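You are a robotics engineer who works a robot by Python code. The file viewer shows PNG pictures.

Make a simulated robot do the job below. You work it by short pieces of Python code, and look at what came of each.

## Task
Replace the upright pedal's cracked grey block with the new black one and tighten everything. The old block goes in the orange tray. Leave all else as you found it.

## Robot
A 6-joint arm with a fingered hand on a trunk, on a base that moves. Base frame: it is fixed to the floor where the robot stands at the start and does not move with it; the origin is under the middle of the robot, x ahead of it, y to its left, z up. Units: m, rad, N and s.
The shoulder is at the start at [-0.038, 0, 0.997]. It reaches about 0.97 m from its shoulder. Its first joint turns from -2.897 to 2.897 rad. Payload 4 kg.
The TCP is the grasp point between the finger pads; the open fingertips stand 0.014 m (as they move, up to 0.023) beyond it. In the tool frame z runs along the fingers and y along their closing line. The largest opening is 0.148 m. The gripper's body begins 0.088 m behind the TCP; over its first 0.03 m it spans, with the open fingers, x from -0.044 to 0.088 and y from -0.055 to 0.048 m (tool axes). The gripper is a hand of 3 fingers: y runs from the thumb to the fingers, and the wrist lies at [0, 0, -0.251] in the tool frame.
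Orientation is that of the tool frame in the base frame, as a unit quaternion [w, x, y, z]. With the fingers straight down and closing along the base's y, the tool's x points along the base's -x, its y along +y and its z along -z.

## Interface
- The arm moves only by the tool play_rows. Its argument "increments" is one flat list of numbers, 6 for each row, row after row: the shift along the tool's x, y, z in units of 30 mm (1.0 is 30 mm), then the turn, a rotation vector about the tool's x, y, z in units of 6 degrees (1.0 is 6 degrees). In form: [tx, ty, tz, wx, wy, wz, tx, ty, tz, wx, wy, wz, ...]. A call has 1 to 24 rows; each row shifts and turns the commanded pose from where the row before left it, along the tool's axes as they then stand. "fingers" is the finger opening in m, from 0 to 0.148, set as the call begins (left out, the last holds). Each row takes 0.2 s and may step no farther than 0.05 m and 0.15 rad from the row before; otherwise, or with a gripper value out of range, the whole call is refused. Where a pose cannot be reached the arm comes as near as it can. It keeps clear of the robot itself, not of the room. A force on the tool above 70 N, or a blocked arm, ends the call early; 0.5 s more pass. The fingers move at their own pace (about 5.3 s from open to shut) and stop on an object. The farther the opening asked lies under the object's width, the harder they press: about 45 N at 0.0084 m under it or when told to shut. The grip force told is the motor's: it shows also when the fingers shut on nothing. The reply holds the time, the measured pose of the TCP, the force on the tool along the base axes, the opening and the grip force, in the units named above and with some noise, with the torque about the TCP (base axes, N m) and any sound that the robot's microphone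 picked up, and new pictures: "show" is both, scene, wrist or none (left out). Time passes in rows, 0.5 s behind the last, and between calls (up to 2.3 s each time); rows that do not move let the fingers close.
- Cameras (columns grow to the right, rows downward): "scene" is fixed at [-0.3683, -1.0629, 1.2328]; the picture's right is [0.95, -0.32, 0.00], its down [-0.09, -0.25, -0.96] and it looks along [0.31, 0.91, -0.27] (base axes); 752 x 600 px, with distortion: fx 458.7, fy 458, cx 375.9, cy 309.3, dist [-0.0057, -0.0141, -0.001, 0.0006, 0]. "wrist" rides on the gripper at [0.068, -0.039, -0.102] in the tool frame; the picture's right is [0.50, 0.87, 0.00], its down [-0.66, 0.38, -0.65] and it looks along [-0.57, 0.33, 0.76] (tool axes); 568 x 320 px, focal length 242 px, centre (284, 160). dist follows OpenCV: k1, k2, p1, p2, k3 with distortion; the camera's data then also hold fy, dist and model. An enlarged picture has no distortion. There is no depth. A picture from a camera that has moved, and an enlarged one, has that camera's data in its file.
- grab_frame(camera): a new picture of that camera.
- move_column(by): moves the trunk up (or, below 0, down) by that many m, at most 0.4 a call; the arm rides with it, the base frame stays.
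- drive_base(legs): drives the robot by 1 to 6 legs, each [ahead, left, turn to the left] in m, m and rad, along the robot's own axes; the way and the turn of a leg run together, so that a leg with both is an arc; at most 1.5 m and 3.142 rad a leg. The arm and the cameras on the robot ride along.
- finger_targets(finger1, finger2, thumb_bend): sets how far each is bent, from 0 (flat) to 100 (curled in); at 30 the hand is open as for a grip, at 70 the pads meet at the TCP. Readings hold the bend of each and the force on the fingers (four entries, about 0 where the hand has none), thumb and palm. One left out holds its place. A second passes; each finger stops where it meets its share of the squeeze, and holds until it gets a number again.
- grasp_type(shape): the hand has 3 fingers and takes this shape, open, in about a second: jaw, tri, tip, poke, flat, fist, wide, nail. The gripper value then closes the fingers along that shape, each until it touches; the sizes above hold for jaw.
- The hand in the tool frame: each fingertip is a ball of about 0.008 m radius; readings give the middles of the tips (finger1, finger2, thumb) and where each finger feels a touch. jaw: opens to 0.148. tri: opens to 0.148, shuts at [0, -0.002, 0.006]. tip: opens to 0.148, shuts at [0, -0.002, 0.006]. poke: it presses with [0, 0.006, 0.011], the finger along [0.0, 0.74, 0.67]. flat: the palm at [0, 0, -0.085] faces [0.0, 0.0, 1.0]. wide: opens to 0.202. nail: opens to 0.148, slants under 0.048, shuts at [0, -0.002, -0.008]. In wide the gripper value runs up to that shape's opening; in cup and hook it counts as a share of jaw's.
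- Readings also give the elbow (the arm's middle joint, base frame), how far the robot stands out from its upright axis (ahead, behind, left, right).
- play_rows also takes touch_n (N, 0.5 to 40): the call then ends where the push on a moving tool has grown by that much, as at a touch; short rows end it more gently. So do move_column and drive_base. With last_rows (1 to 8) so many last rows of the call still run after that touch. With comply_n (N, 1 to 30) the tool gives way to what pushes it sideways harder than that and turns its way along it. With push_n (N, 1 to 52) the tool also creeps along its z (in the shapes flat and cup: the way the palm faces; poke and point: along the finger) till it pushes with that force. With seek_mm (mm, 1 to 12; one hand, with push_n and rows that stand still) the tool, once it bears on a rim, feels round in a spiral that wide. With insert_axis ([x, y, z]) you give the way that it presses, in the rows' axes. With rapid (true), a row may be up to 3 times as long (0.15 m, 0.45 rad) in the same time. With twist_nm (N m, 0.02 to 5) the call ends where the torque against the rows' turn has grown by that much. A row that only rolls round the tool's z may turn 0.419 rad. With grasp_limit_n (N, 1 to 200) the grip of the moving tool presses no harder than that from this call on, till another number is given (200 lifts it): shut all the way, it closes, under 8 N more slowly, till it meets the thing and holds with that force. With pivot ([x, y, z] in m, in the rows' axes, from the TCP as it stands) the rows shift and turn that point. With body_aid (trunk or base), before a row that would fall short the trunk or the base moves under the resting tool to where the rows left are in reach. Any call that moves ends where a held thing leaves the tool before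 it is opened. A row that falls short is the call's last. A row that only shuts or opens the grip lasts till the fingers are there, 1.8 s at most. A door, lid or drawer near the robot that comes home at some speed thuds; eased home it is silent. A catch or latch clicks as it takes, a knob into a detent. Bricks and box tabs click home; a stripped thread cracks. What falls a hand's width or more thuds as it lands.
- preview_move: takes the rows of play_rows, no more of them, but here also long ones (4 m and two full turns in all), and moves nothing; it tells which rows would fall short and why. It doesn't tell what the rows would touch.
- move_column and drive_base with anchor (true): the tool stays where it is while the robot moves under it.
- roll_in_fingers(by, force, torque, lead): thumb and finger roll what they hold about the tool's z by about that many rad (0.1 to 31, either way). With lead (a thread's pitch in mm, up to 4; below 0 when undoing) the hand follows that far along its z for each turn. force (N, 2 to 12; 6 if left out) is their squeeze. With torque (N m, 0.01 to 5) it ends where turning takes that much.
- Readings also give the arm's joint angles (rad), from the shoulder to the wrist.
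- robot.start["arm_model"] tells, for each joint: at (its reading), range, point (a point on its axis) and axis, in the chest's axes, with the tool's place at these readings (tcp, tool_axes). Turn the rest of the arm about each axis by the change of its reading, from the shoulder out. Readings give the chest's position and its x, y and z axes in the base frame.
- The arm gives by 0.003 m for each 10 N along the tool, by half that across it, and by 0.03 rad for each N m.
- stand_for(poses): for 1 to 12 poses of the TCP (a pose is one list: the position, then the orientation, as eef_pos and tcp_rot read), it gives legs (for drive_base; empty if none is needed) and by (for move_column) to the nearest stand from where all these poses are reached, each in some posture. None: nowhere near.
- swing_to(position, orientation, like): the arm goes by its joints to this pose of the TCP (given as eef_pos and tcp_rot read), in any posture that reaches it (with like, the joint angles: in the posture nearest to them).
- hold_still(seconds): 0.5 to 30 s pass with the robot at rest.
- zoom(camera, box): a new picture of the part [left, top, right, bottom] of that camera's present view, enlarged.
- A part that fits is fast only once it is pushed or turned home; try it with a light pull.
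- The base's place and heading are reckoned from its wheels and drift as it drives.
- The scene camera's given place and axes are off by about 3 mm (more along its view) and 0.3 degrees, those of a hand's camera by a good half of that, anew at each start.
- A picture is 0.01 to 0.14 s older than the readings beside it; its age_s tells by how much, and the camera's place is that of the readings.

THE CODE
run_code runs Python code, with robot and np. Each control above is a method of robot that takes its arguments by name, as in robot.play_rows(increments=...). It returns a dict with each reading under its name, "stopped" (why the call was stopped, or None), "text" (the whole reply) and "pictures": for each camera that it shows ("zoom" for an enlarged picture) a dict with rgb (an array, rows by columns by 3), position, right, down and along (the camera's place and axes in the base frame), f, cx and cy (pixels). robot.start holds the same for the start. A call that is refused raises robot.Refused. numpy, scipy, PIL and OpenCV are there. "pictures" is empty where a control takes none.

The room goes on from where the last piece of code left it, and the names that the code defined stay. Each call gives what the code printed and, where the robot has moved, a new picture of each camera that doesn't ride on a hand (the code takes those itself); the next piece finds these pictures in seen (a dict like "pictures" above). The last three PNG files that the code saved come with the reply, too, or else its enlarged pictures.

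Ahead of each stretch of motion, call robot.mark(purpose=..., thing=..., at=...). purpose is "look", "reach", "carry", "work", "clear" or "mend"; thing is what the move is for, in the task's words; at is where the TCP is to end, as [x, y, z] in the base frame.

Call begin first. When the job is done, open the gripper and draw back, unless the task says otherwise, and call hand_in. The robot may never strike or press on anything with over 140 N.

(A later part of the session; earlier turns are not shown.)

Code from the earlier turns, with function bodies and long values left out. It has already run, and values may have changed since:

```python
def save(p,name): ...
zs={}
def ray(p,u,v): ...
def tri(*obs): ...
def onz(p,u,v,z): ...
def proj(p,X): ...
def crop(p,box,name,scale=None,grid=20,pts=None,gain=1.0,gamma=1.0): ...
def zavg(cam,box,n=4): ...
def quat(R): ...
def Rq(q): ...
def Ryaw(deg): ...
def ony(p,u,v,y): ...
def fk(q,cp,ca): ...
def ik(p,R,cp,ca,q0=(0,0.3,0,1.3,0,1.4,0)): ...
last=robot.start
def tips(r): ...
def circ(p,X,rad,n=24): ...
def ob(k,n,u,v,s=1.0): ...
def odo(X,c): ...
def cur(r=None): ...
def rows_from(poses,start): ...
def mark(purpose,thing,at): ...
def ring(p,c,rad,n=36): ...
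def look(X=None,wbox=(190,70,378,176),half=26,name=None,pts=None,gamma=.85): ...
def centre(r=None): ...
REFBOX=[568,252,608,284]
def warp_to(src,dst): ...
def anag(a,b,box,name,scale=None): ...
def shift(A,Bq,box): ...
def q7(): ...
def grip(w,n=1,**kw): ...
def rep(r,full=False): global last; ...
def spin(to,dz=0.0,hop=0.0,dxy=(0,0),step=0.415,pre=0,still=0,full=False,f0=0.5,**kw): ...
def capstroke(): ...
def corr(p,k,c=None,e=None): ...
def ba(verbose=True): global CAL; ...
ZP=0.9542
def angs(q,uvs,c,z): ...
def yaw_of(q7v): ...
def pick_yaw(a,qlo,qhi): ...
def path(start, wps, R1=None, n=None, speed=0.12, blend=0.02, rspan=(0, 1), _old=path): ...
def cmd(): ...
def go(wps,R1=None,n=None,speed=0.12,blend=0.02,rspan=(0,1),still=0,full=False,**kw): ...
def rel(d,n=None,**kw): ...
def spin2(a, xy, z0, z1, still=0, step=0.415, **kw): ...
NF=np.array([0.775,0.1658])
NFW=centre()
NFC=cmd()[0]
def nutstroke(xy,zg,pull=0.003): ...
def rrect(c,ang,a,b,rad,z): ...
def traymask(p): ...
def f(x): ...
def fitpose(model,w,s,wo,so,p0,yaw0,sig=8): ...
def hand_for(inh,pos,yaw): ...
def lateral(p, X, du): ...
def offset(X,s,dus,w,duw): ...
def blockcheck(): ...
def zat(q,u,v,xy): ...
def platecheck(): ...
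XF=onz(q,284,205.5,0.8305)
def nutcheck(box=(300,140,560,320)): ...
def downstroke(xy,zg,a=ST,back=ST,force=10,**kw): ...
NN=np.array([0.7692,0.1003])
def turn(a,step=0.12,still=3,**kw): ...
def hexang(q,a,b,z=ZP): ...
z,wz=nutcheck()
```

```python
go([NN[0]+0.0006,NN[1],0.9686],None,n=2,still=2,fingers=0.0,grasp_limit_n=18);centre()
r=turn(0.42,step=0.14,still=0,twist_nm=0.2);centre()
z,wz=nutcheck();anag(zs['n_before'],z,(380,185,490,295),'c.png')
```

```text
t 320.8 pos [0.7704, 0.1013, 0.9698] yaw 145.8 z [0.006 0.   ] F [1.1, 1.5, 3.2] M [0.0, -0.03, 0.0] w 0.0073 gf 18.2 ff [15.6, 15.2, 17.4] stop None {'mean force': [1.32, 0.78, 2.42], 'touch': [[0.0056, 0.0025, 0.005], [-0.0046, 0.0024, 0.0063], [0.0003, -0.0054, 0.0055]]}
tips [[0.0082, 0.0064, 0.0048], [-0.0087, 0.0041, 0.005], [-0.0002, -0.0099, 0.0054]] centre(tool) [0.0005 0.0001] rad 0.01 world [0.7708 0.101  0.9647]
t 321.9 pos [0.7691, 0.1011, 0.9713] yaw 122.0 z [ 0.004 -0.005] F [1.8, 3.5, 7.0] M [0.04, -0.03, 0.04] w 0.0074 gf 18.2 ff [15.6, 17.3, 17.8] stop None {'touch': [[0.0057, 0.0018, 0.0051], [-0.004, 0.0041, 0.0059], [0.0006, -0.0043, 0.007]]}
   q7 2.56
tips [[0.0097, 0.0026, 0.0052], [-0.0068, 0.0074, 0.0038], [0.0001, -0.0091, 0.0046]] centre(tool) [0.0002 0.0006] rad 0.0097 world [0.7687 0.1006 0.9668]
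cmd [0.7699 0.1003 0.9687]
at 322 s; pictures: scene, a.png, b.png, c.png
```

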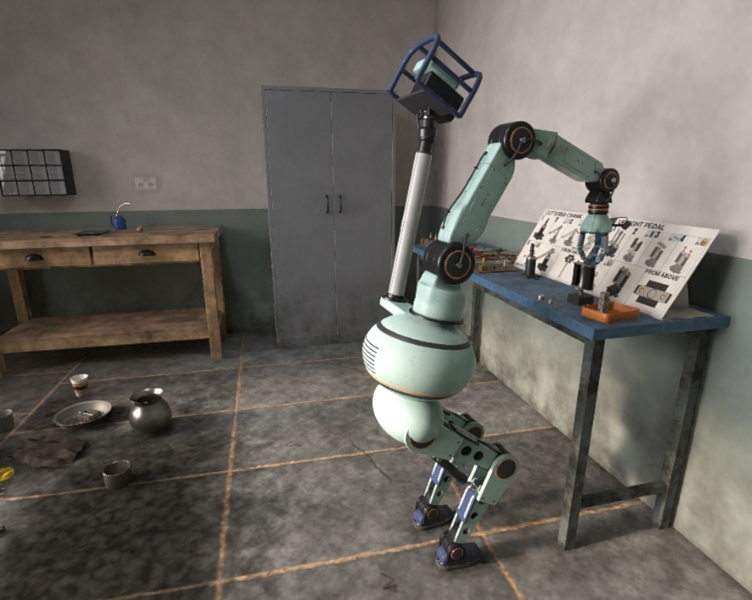

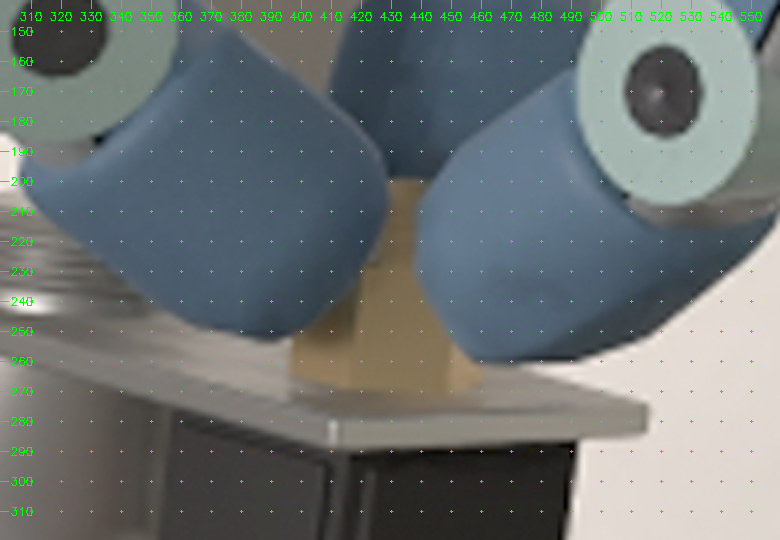

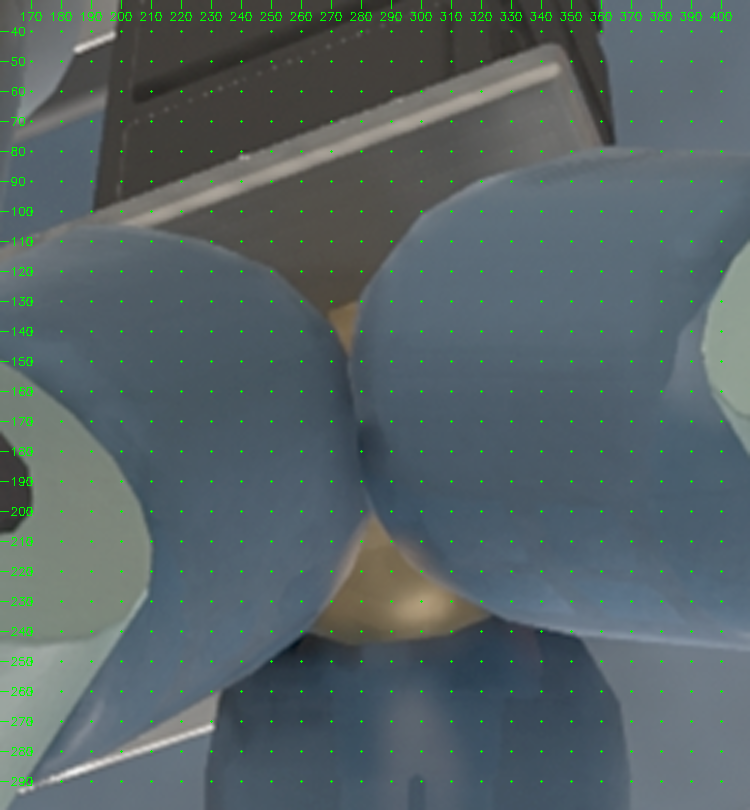

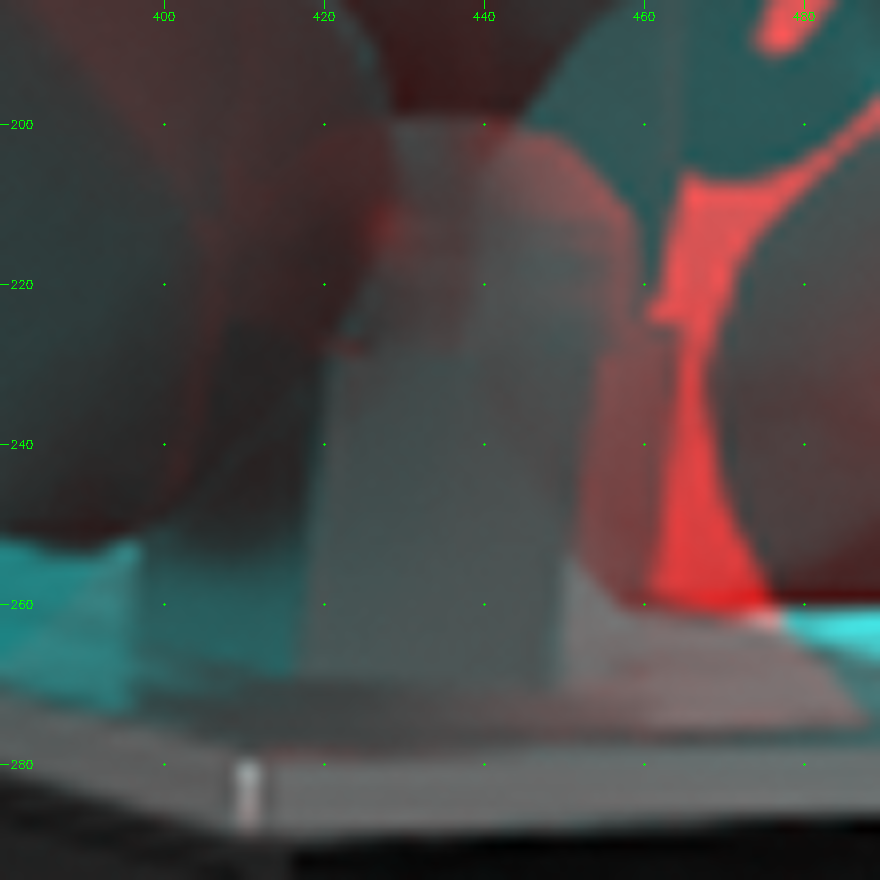

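```python
r=turn(0.27,step=0.14,still=0,twist_nm=0.2,grasp_limit_n=14);centre()
z,wz=nutcheck();anag(zs['n_before'],z,(380,185,490,295),'c.png')
```

```text
t 322.8 pos [0.7708, 0.1001, 0.9736] yaw 106.4 z [ 0.006 -0.005] F [1.2, -0.3, 14.5] M [0.03, 0.02, 0.02] w 0.0083 gf 4.6 ff [5.9, 6.0, 8.3] stop None {'touch': [[0.0031, 0.0035, 0.0081], [-0.0051, 0.0022, 0.0079], [-0.0013, -0.0042, 0.0069]]}
   q7 2.827
tips [[0.0064, 0.0061, 0.003], [-0.0093, 0.0028, 0.0036], [-0.0001, -0.0085, 0.0036]] centre(tool) [-0.0006  0.0005] rad 0.009 world [0.7702 0.1005 0.9702]
cmd [0.7695 0.1002 0.9682]
at 323 s; pictures: scene, a.png, b.png, c.png
```

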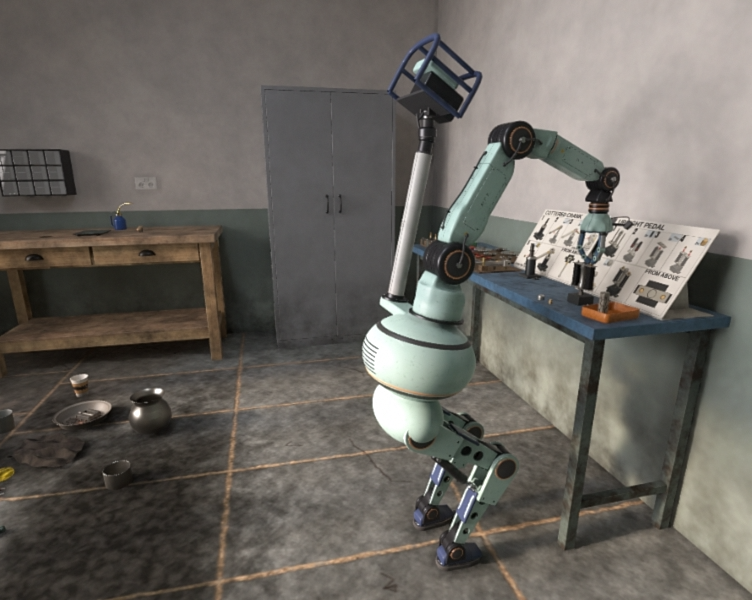

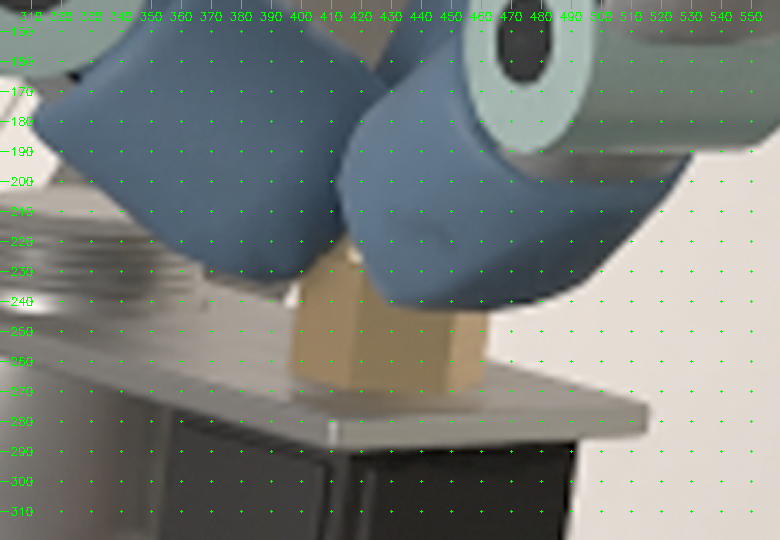

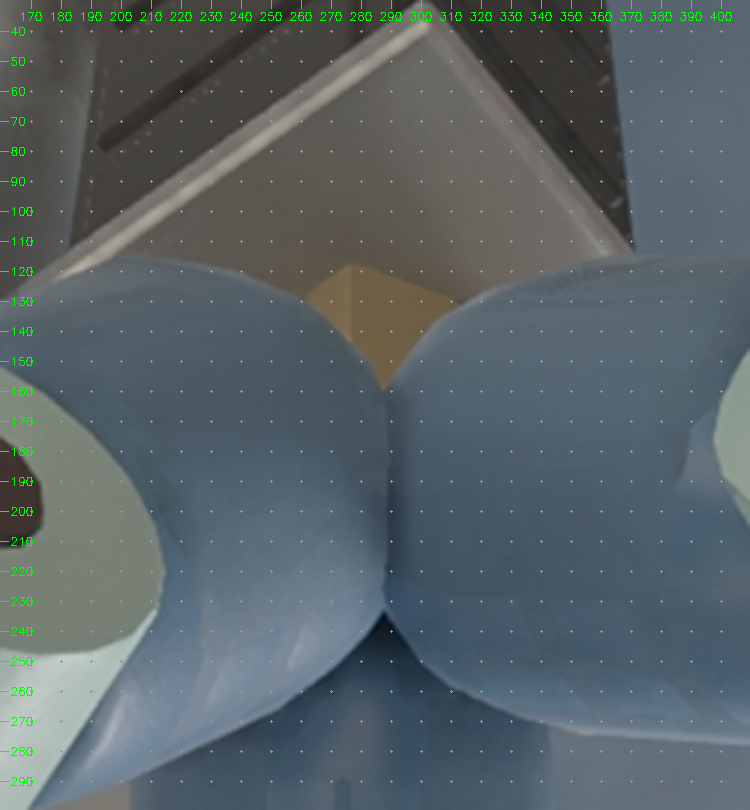

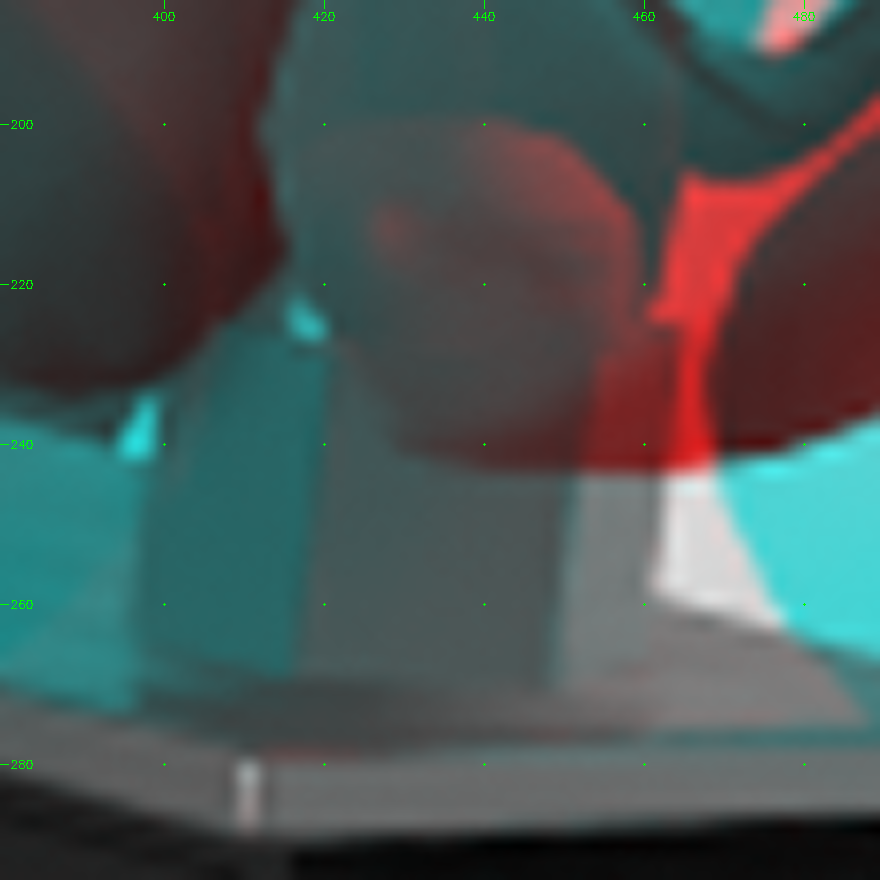

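```python
NN=np.array([0.7694,0.1003])
go(list(NN)+[0.9745],None,n=2,still=2,fingers=0.016)
spin2(-np.radians(106.4+360-360-(-155+360))*-1 if False else -np.radians(98.6),NN,0.975,0.9692)
z,wz=nutcheck();zs['n_before']=z;crop(wz,(160,30,410,300),'c.png',scale=3,grid=10,gamma=.7)
```

```text
t 324.1 pos [0.7705, 0.1, 0.9747] yaw 106.5 z [ 0.    -0.003] F [0.4, -0.7, 0.0] M [0.0, 0.01, -0.03] w 0.0172 gf 0.0 ff [0.1, 0.0, 0.0] stop None {'mean force': [-0.41, -0.17, -0.07]}
t 325.8 pos [0.7701, 0.1004, 0.9702] yaw -154.7 z [ 0.006 -0.001] F [0.2, -0.1, -0.1] M [-0.02, -0.02, 0.01] w 0.0161 gf 0.1 ff [0.0, 0.0, 0.0] stop None {}
   q7 1.101
cmd [0.7696 0.0998 0.9691]
at 326 s; pictures: scene, a.png, b.png, c.png
```

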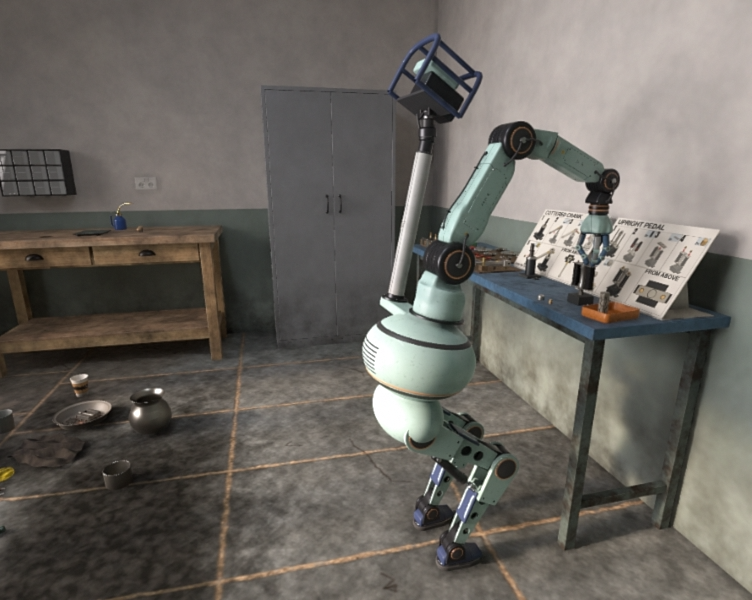

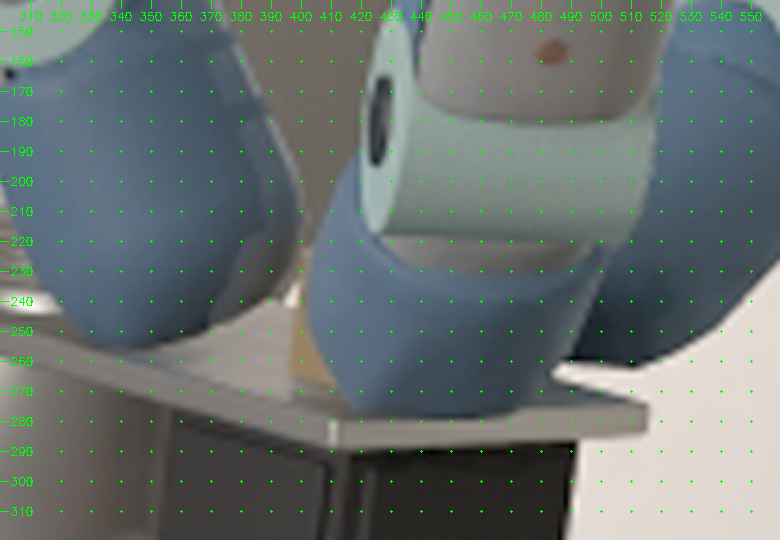

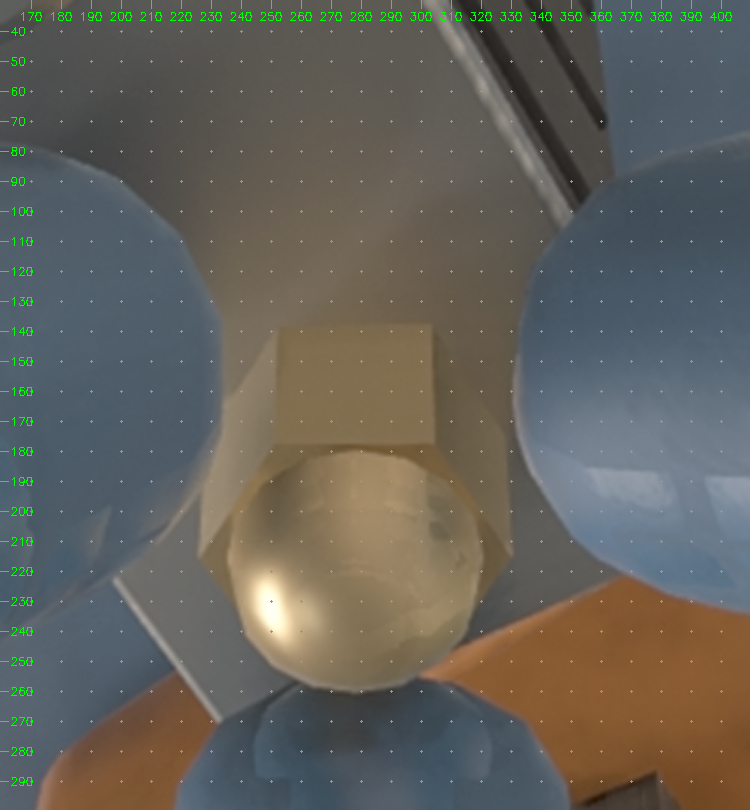

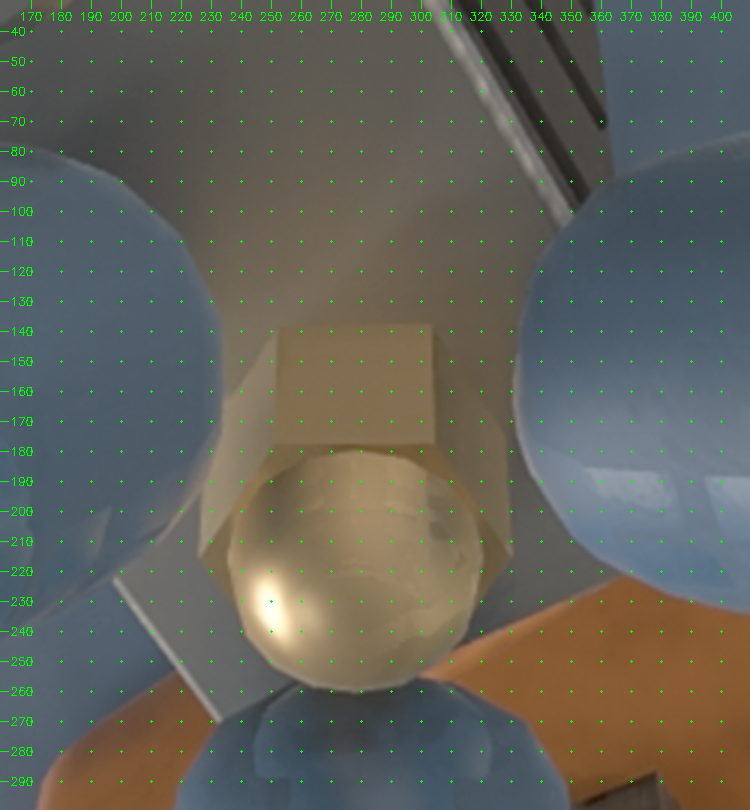

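```python
print(hexang(wz,(252,138),(303.5,137.5)))
r=rep(robot.roll_in_fingers(by=0.9,force=12,torque=0.12,lead=1.0),True);centre()
z,wz=nutcheck()
```

```text
25.7095713230257
time_s: 331.0
eef_pos: [0.7705, 0.101, 0.976]
tcp_rot: [-0.001, 0.973, -0.23, 0.0]
contact_force: [-0.4, -0.4, 0.4]
mean force: [-0.17, -0.12, 1.75]
moment: [0.0, 0.0, 0.0]
grip_width: 0.0148
grip_force: 0.0
shape: tip
bend: [68.0, 67.0, 66.0]
finger forces: [0.0, 0.0, 0.0, 0.0, 0.0, 0.0]
fingertips: [[0.0109, 0.0071, 0.0048], [-0.0115, 0.0066, 0.0048], [0.0006, -0.0128, 0.0047]]
joint angles: [0.033, 0.199, 0.0, 1.58, 0.01, 1.164, 2.004]
elbow: [0.4404, 0.1075, 1.3264]
trunk travel left (down, up): [-0.147, 0.17]
robot x, y, heading: [0.2977, 0.1154, 0.006]
stands out: [0.583, 0.316, 0.329, 0.26]
chest position: [0.2274, 0.112, 1.0037]
chest axes: [[0.9803, 0.0052, -0.1973], [-0.0053, 1.0, 0.0], [0.1973, 0.0011, 0.9803]]
fingers rolled: 0.908
strokes: 1
tips [[0.0109, 0.0071, 0.0048], [-0.0115, 0.0066, 0.0048], [0.0006, -0.0128, 0.0047]] centre(tool) [-0.0002  0.0002] rad 0.013 world [0.7703 0.1009 0.9712]
cmd [0.7702 0.1011 0.9756]
at 331 s; pictures: scene, a.png, b.png
```

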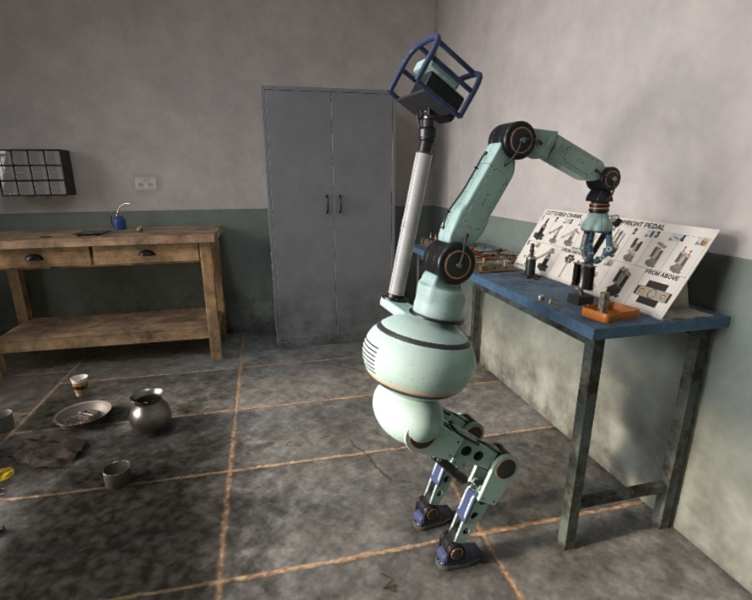

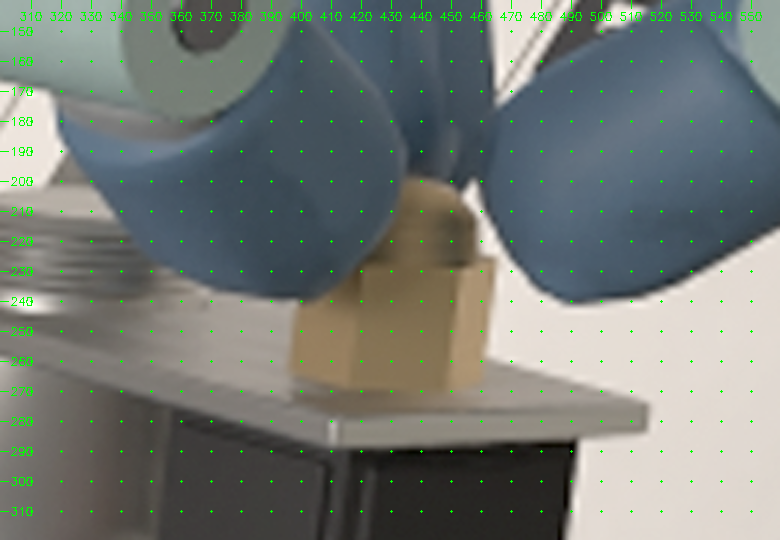

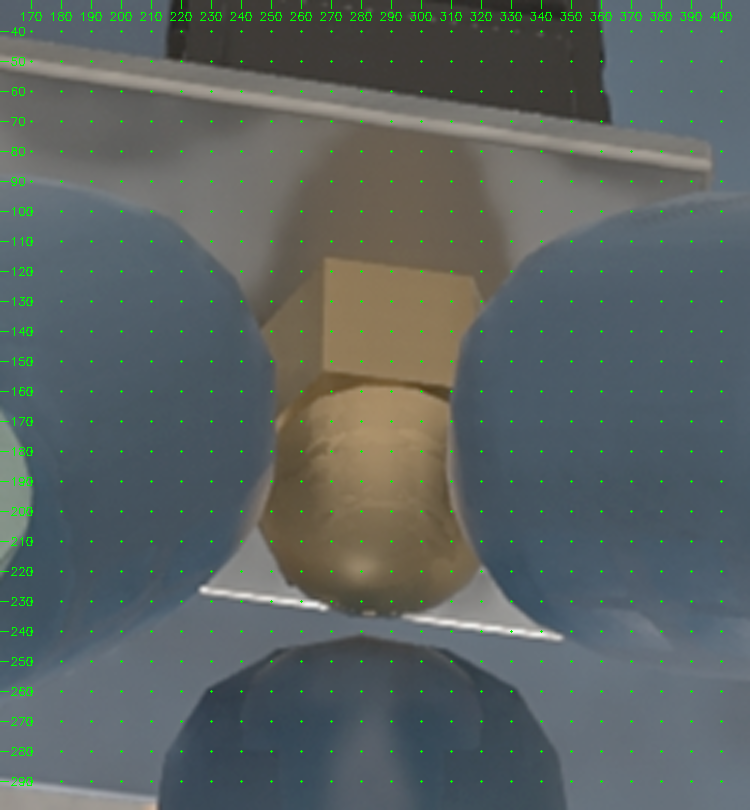

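```python
print(hexang(wz,(268,115.5),(317,122)))
FP=(XF[:2]+NFW[:2]+NFC[:2])/3
mark('reach',"the far brass nut",list(FP)+[0.835])
p=cmd()[0]
r=go([[p[0],p[1],1.005],[FP[0]+0.012,FP[1]-0.006,1.005],list(FP)+[0.95],list(FP)+[0.851]],-71.,n=20,blend=0.022,fingers=0.019,rspan=(0.1,1))
s,w=look(name='v50',pts=lambda q:[proj(q,list(FP)+[0.8295])])
z=zavg('scene',REFBOX);zs['nutN_done']=z;crop(z,(130,140,540,320),'c.png',scale=2)
```

```text
24.921104743621314
t 335.5 pos [0.6758, 0.1608, 0.852] yaw -71.0 z [-0.005 -0.004] F [-0.1, -0.3, 0.2] M [0.03, -0.01, -0.01] w 0.0183 gf 0.0 ff [0.0, 0.0, 0.0] stop None {}
at 336 s; pictures: scene, a.png, b.png, c.png
```

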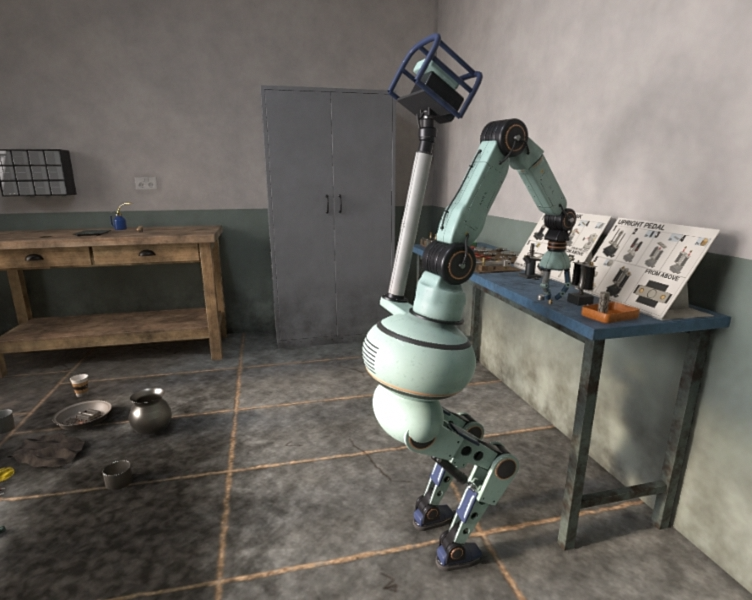

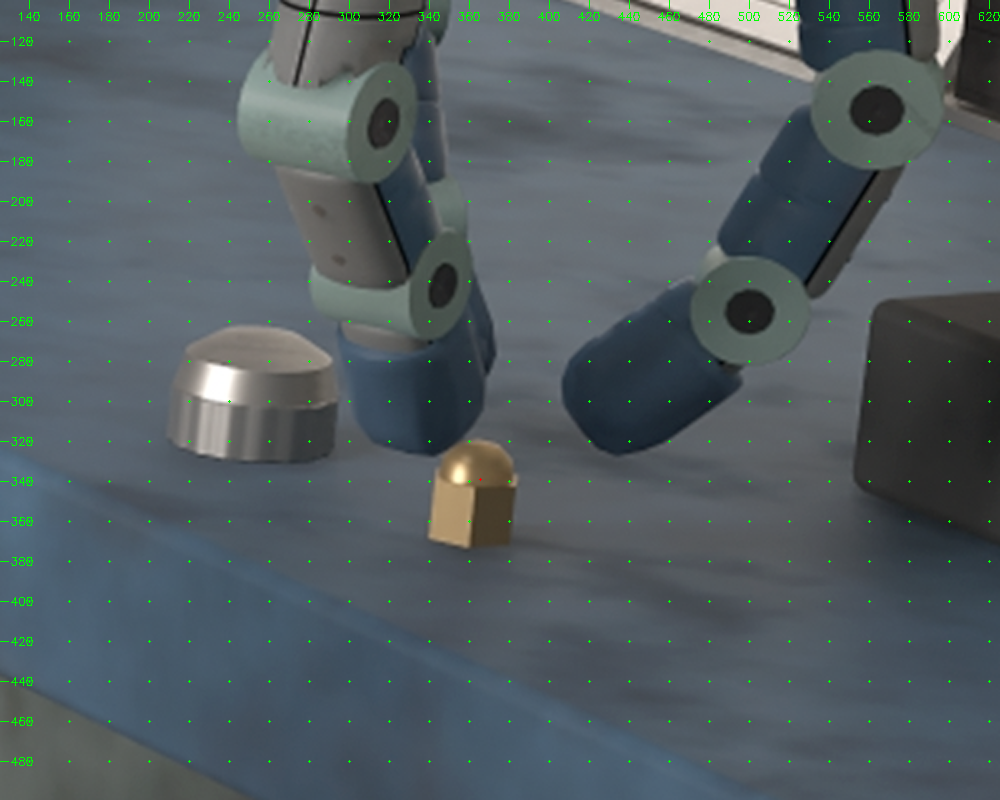

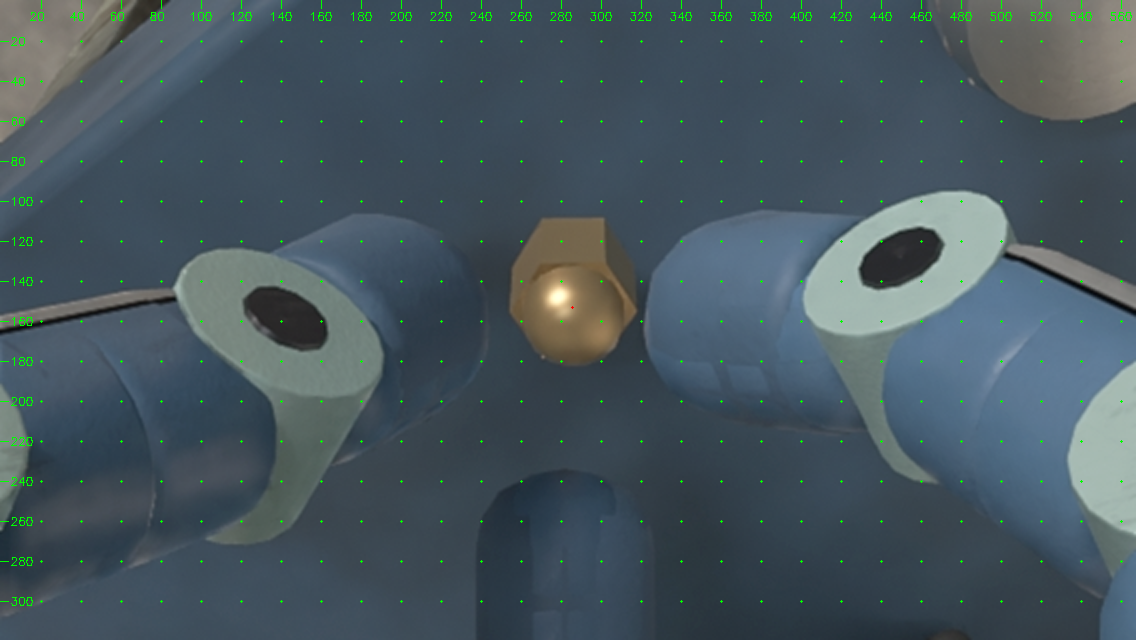

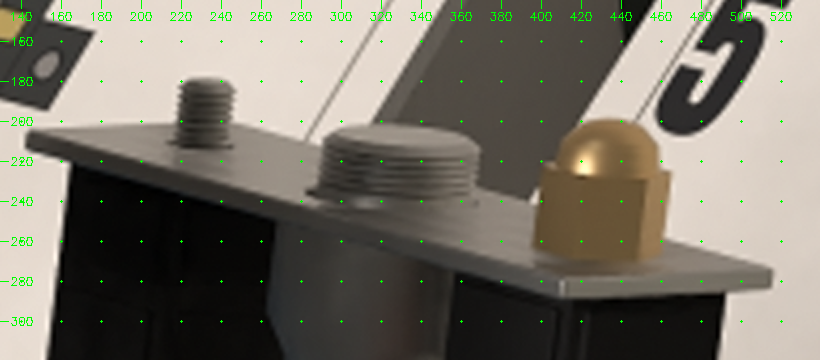

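```python
r=go(list(FP+[0.0002,0])+[0.8325],-71.,n=8,touch_n=2.5)
if last['eef_pos'][2]<0.8372:
    grip(0.0,grasp_limit_n=7);centre()
    s,w=look(name='v51');crop(w,(0,0,568,320),'c.png',scale=2)
    if last['grip_force']>4 and last['grip_width']>0.005:
        mark('carry',"the far brass nut",list(NF)+[0.972])
        p=cmd()[0]
        r=go([[p[0],p[1],0.95],[p[0]+0.012,p[1],1.003],list(NF)+[1.003],list(NF)+[0.9795]],83.,n=21,blend=0.025,rspan=(0.05,1));centre()
s,w=look(name='v52')
z,wz=nutcheck((100,90,360,270))
```

```text
t 337.7 pos [0.6744, 0.1608, 0.8345] yaw -70.9 z [-0.005 -0.004] F [0.3, 0.3, 0.3] M [-0.03, 0.03, 0.03] w 0.0186 gf 0.1 ff [0.1, 0.5, 0.0] stop stopped in row 8: the force on the tool changed by as much as was asked; the commanded pose now lies on the row's line, as far along as the tool got {'touch': [None, [-0.0127, 0.0101, 0.0149], None], 'stopped in row 8': "the force on the tool changed by as much as was asked; the commanded pose now lies on the row's line, as far along as the tool got"}
t 338.9 pos [0.6743, 0.1608, 0.8343] yaw -70.9 z [-0.005 -0.004] F [-0.5, -0.1, 0.4] M [0.05, 0.02, 0.02] w 0.0083 gf 6.1 ff [6.8, 6.7, 6.1] stop None {'mean force': [-0.04, -0.03, 1.33], 'touch': [[0.0054, 0.0012, 0.0061], [-0.0055, 0.003, 0.0059], [-0.0001, -0.006, 0.0069]]}
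tips [[0.0094, 0.0045, 0.0063], [-0.0106, 0.0061, 0.0062], [0.0001, -0.0109, 0.0054]] centre(tool) [-0.001   0.0003] rad 0.0112 world [0.6749 0.1599 0.8283]
t 343.6 pos [0.7746, 0.1655, 0.9804] yaw 82.9 z [0.002 0.004] F [0.4, 0.7, -0.9] M [-0.01, 0.01, 0.02] w 0.0083 gf 6.6 ff [6.4, 6.3, 5.9] stop None {'touch': [[0.0055, 0.0016, 0.0068], [-0.0046, 0.0029, 0.0064], [0.0001, -0.0059, 0.0061]]}
tips [[0.0094, 0.0045, 0.0063], [-0.0106, 0.0061, 0.0062], [0.0001, -0.0109, 0.0054]] centre(tool) [-0.001   0.0003] rad 0.0112 world [0.7745 0.1666 0.9744]
cmd [0.775  0.165  0.9795]
at 344 s; pictures: scene, c.png, a.png, b.png
```

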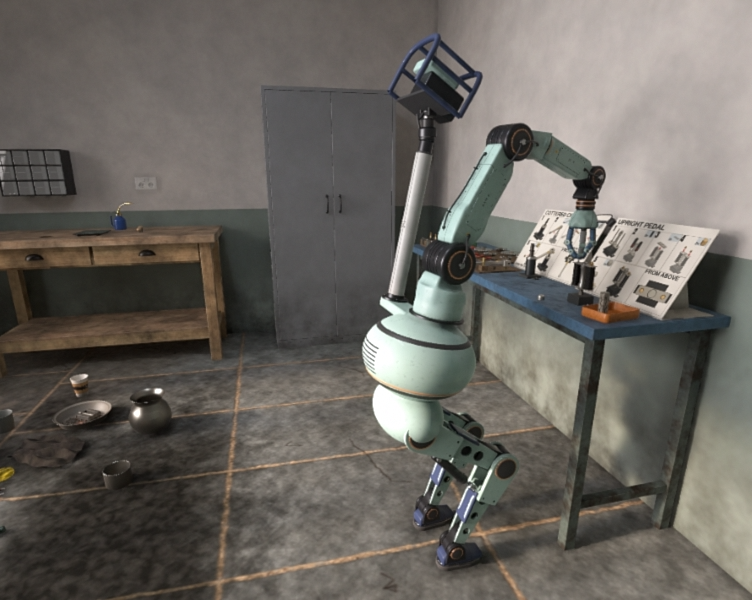

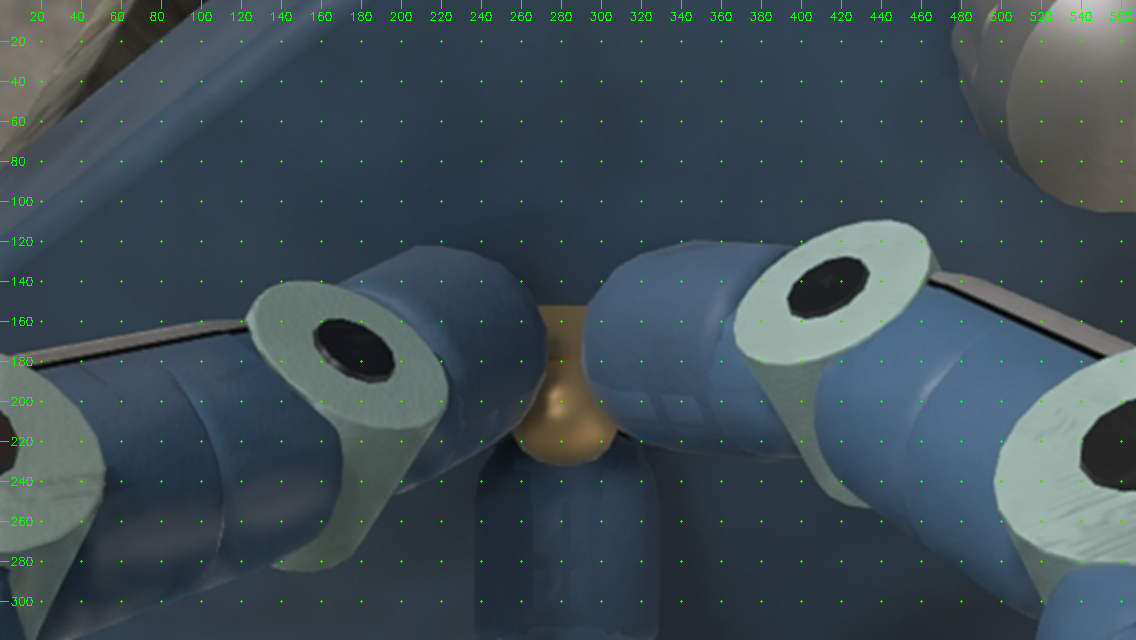

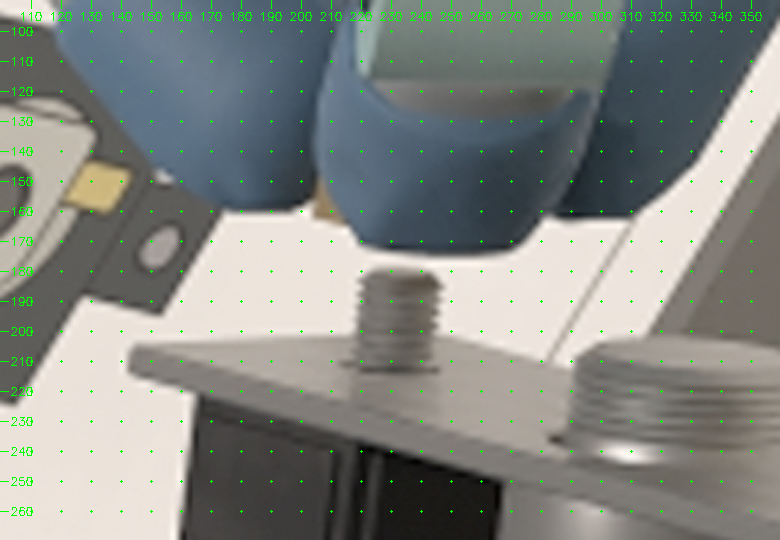

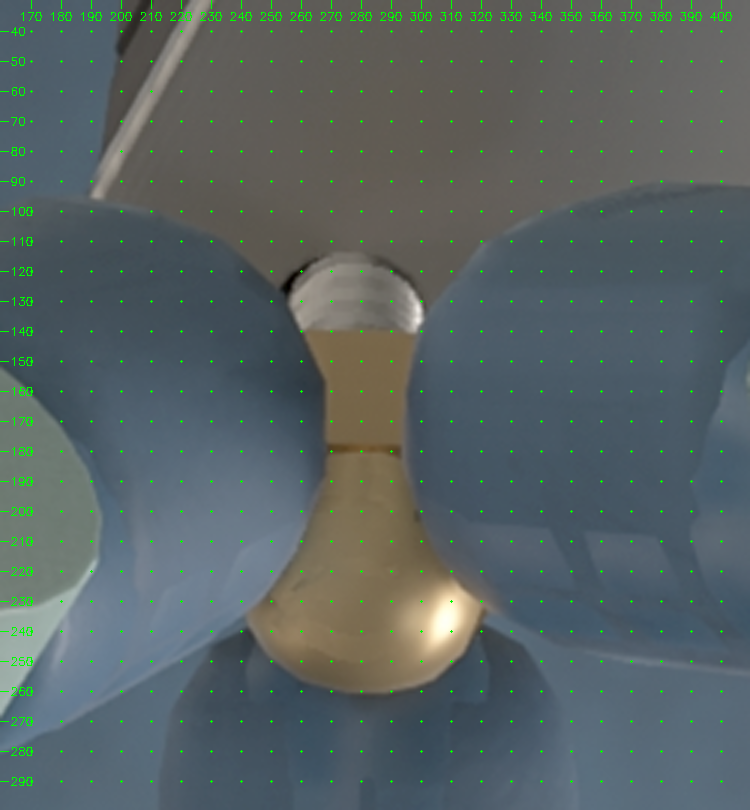

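```python
st=cmd();q=np.array([0.7747,0.1650,st[0][2]])
inc=rows_from([(q-[0,0,0.0015*i],st[1]) for i in range(1,8)],st)
r=rep(robot.play_rows(increments=inc,touch_n=2.5));centre()
z,wz=nutcheck((100,90,360,270))
```

```text
t 345.4 pos [0.7753, 0.1658, 0.9723] yaw 82.8 z [0.002 0.004] F [0.6, 0.2, 0.9] M [0.01, 0.0, 0.0] w 0.0088 gf 7.1 ff [6.4, 6.1, 6.7] stop stopped in row 7: the force on the tool changed by as much as was asked; the commanded pose now lies on the row's line, as far along as the tool got {'touch': [[0.005, 0.0017, 0.0059], [-0.0047, 0.0029, 0.0058], [0.0005, -0.006, 0.0051]], 'stopped in row 7': "the force on the tool changed by as much as was asked; the commanded pose now lies on the row's line, as far along as the tool got"}
tips [[0.0105, 0.0047, 0.0049], [-0.0106, 0.0061, 0.0062], [0.0001, -0.0109, 0.0054]] centre(tool) [-0.0004  0.0007] rad 0.0116 world [0.7747 0.1663 0.9668]
cmd [0.7748 0.1654 0.9723]
at 345 s; pictures: scene, a.png, b.png
```

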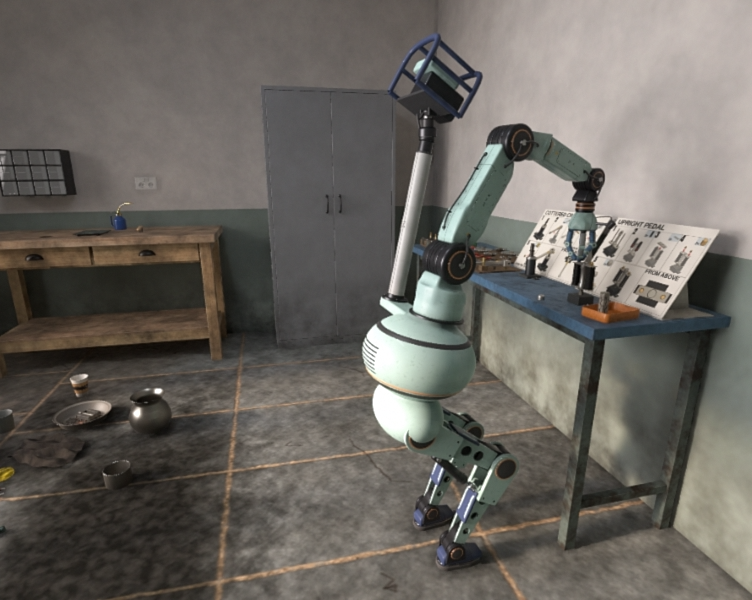

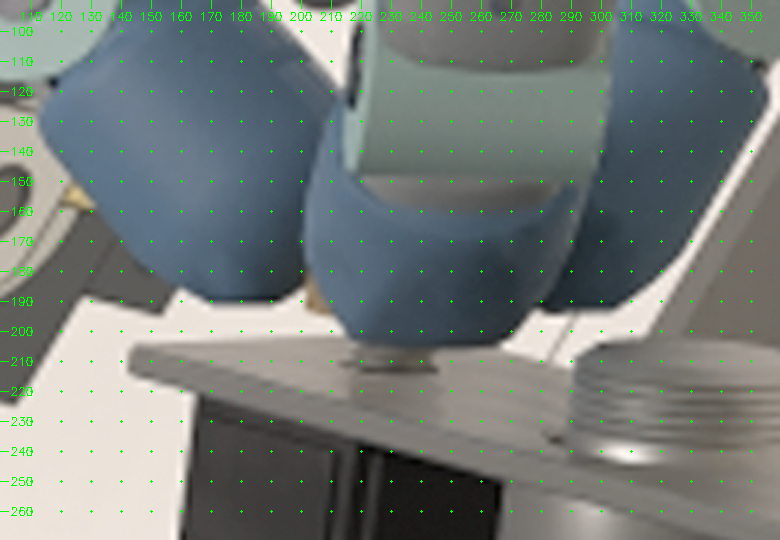

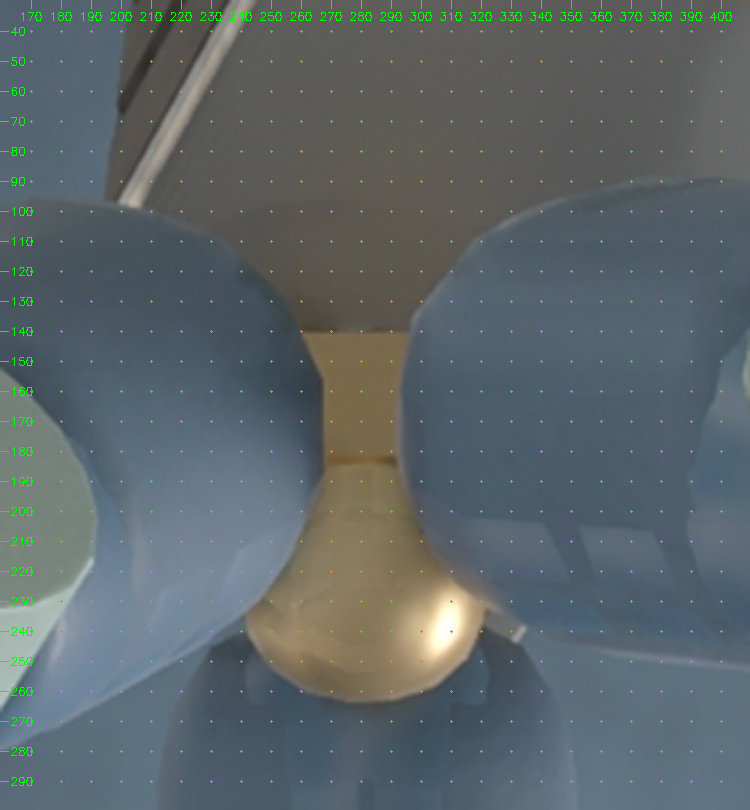

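```python
mark('work',"screw on the far brass nut",list(NF)+[0.969])
spin2(2.92-q7(),NF,0.9708,0.9733,still=3,grasp_limit_n=10);centre()
z,wz=nutcheck((100,90,360,270))
```

```text
t 349.2 pos [0.7753, 0.1657, 0.9719] yaw 109.7 z [0.003 0.   ] F [0.6, 1.2, -1.8] M [-0.02, -0.02, 0.04] w 0.0078 gf 10.2 ff [7.7, 8.5, 8.9] stop None {'mean force': [0.7, 0.47, -0.26], 'touch': [[0.0053, 0.0026, 0.0056], [-0.0055, 0.0015, 0.0058], [0.0003, -0.0057, 0.0058]]}
   q7 2.92
tips [[0.0094, 0.0049, 0.0057], [-0.0101, 0.0061, 0.0057], [0.0001, -0.0109, 0.0054]] centre(tool) [-0.0007  0.0002] rad 0.0111 world [0.7749 0.1663 0.9663]
cmd [0.7752 0.1661 0.9734]
at 349 s; pictures: scene, a.png, b.png
```

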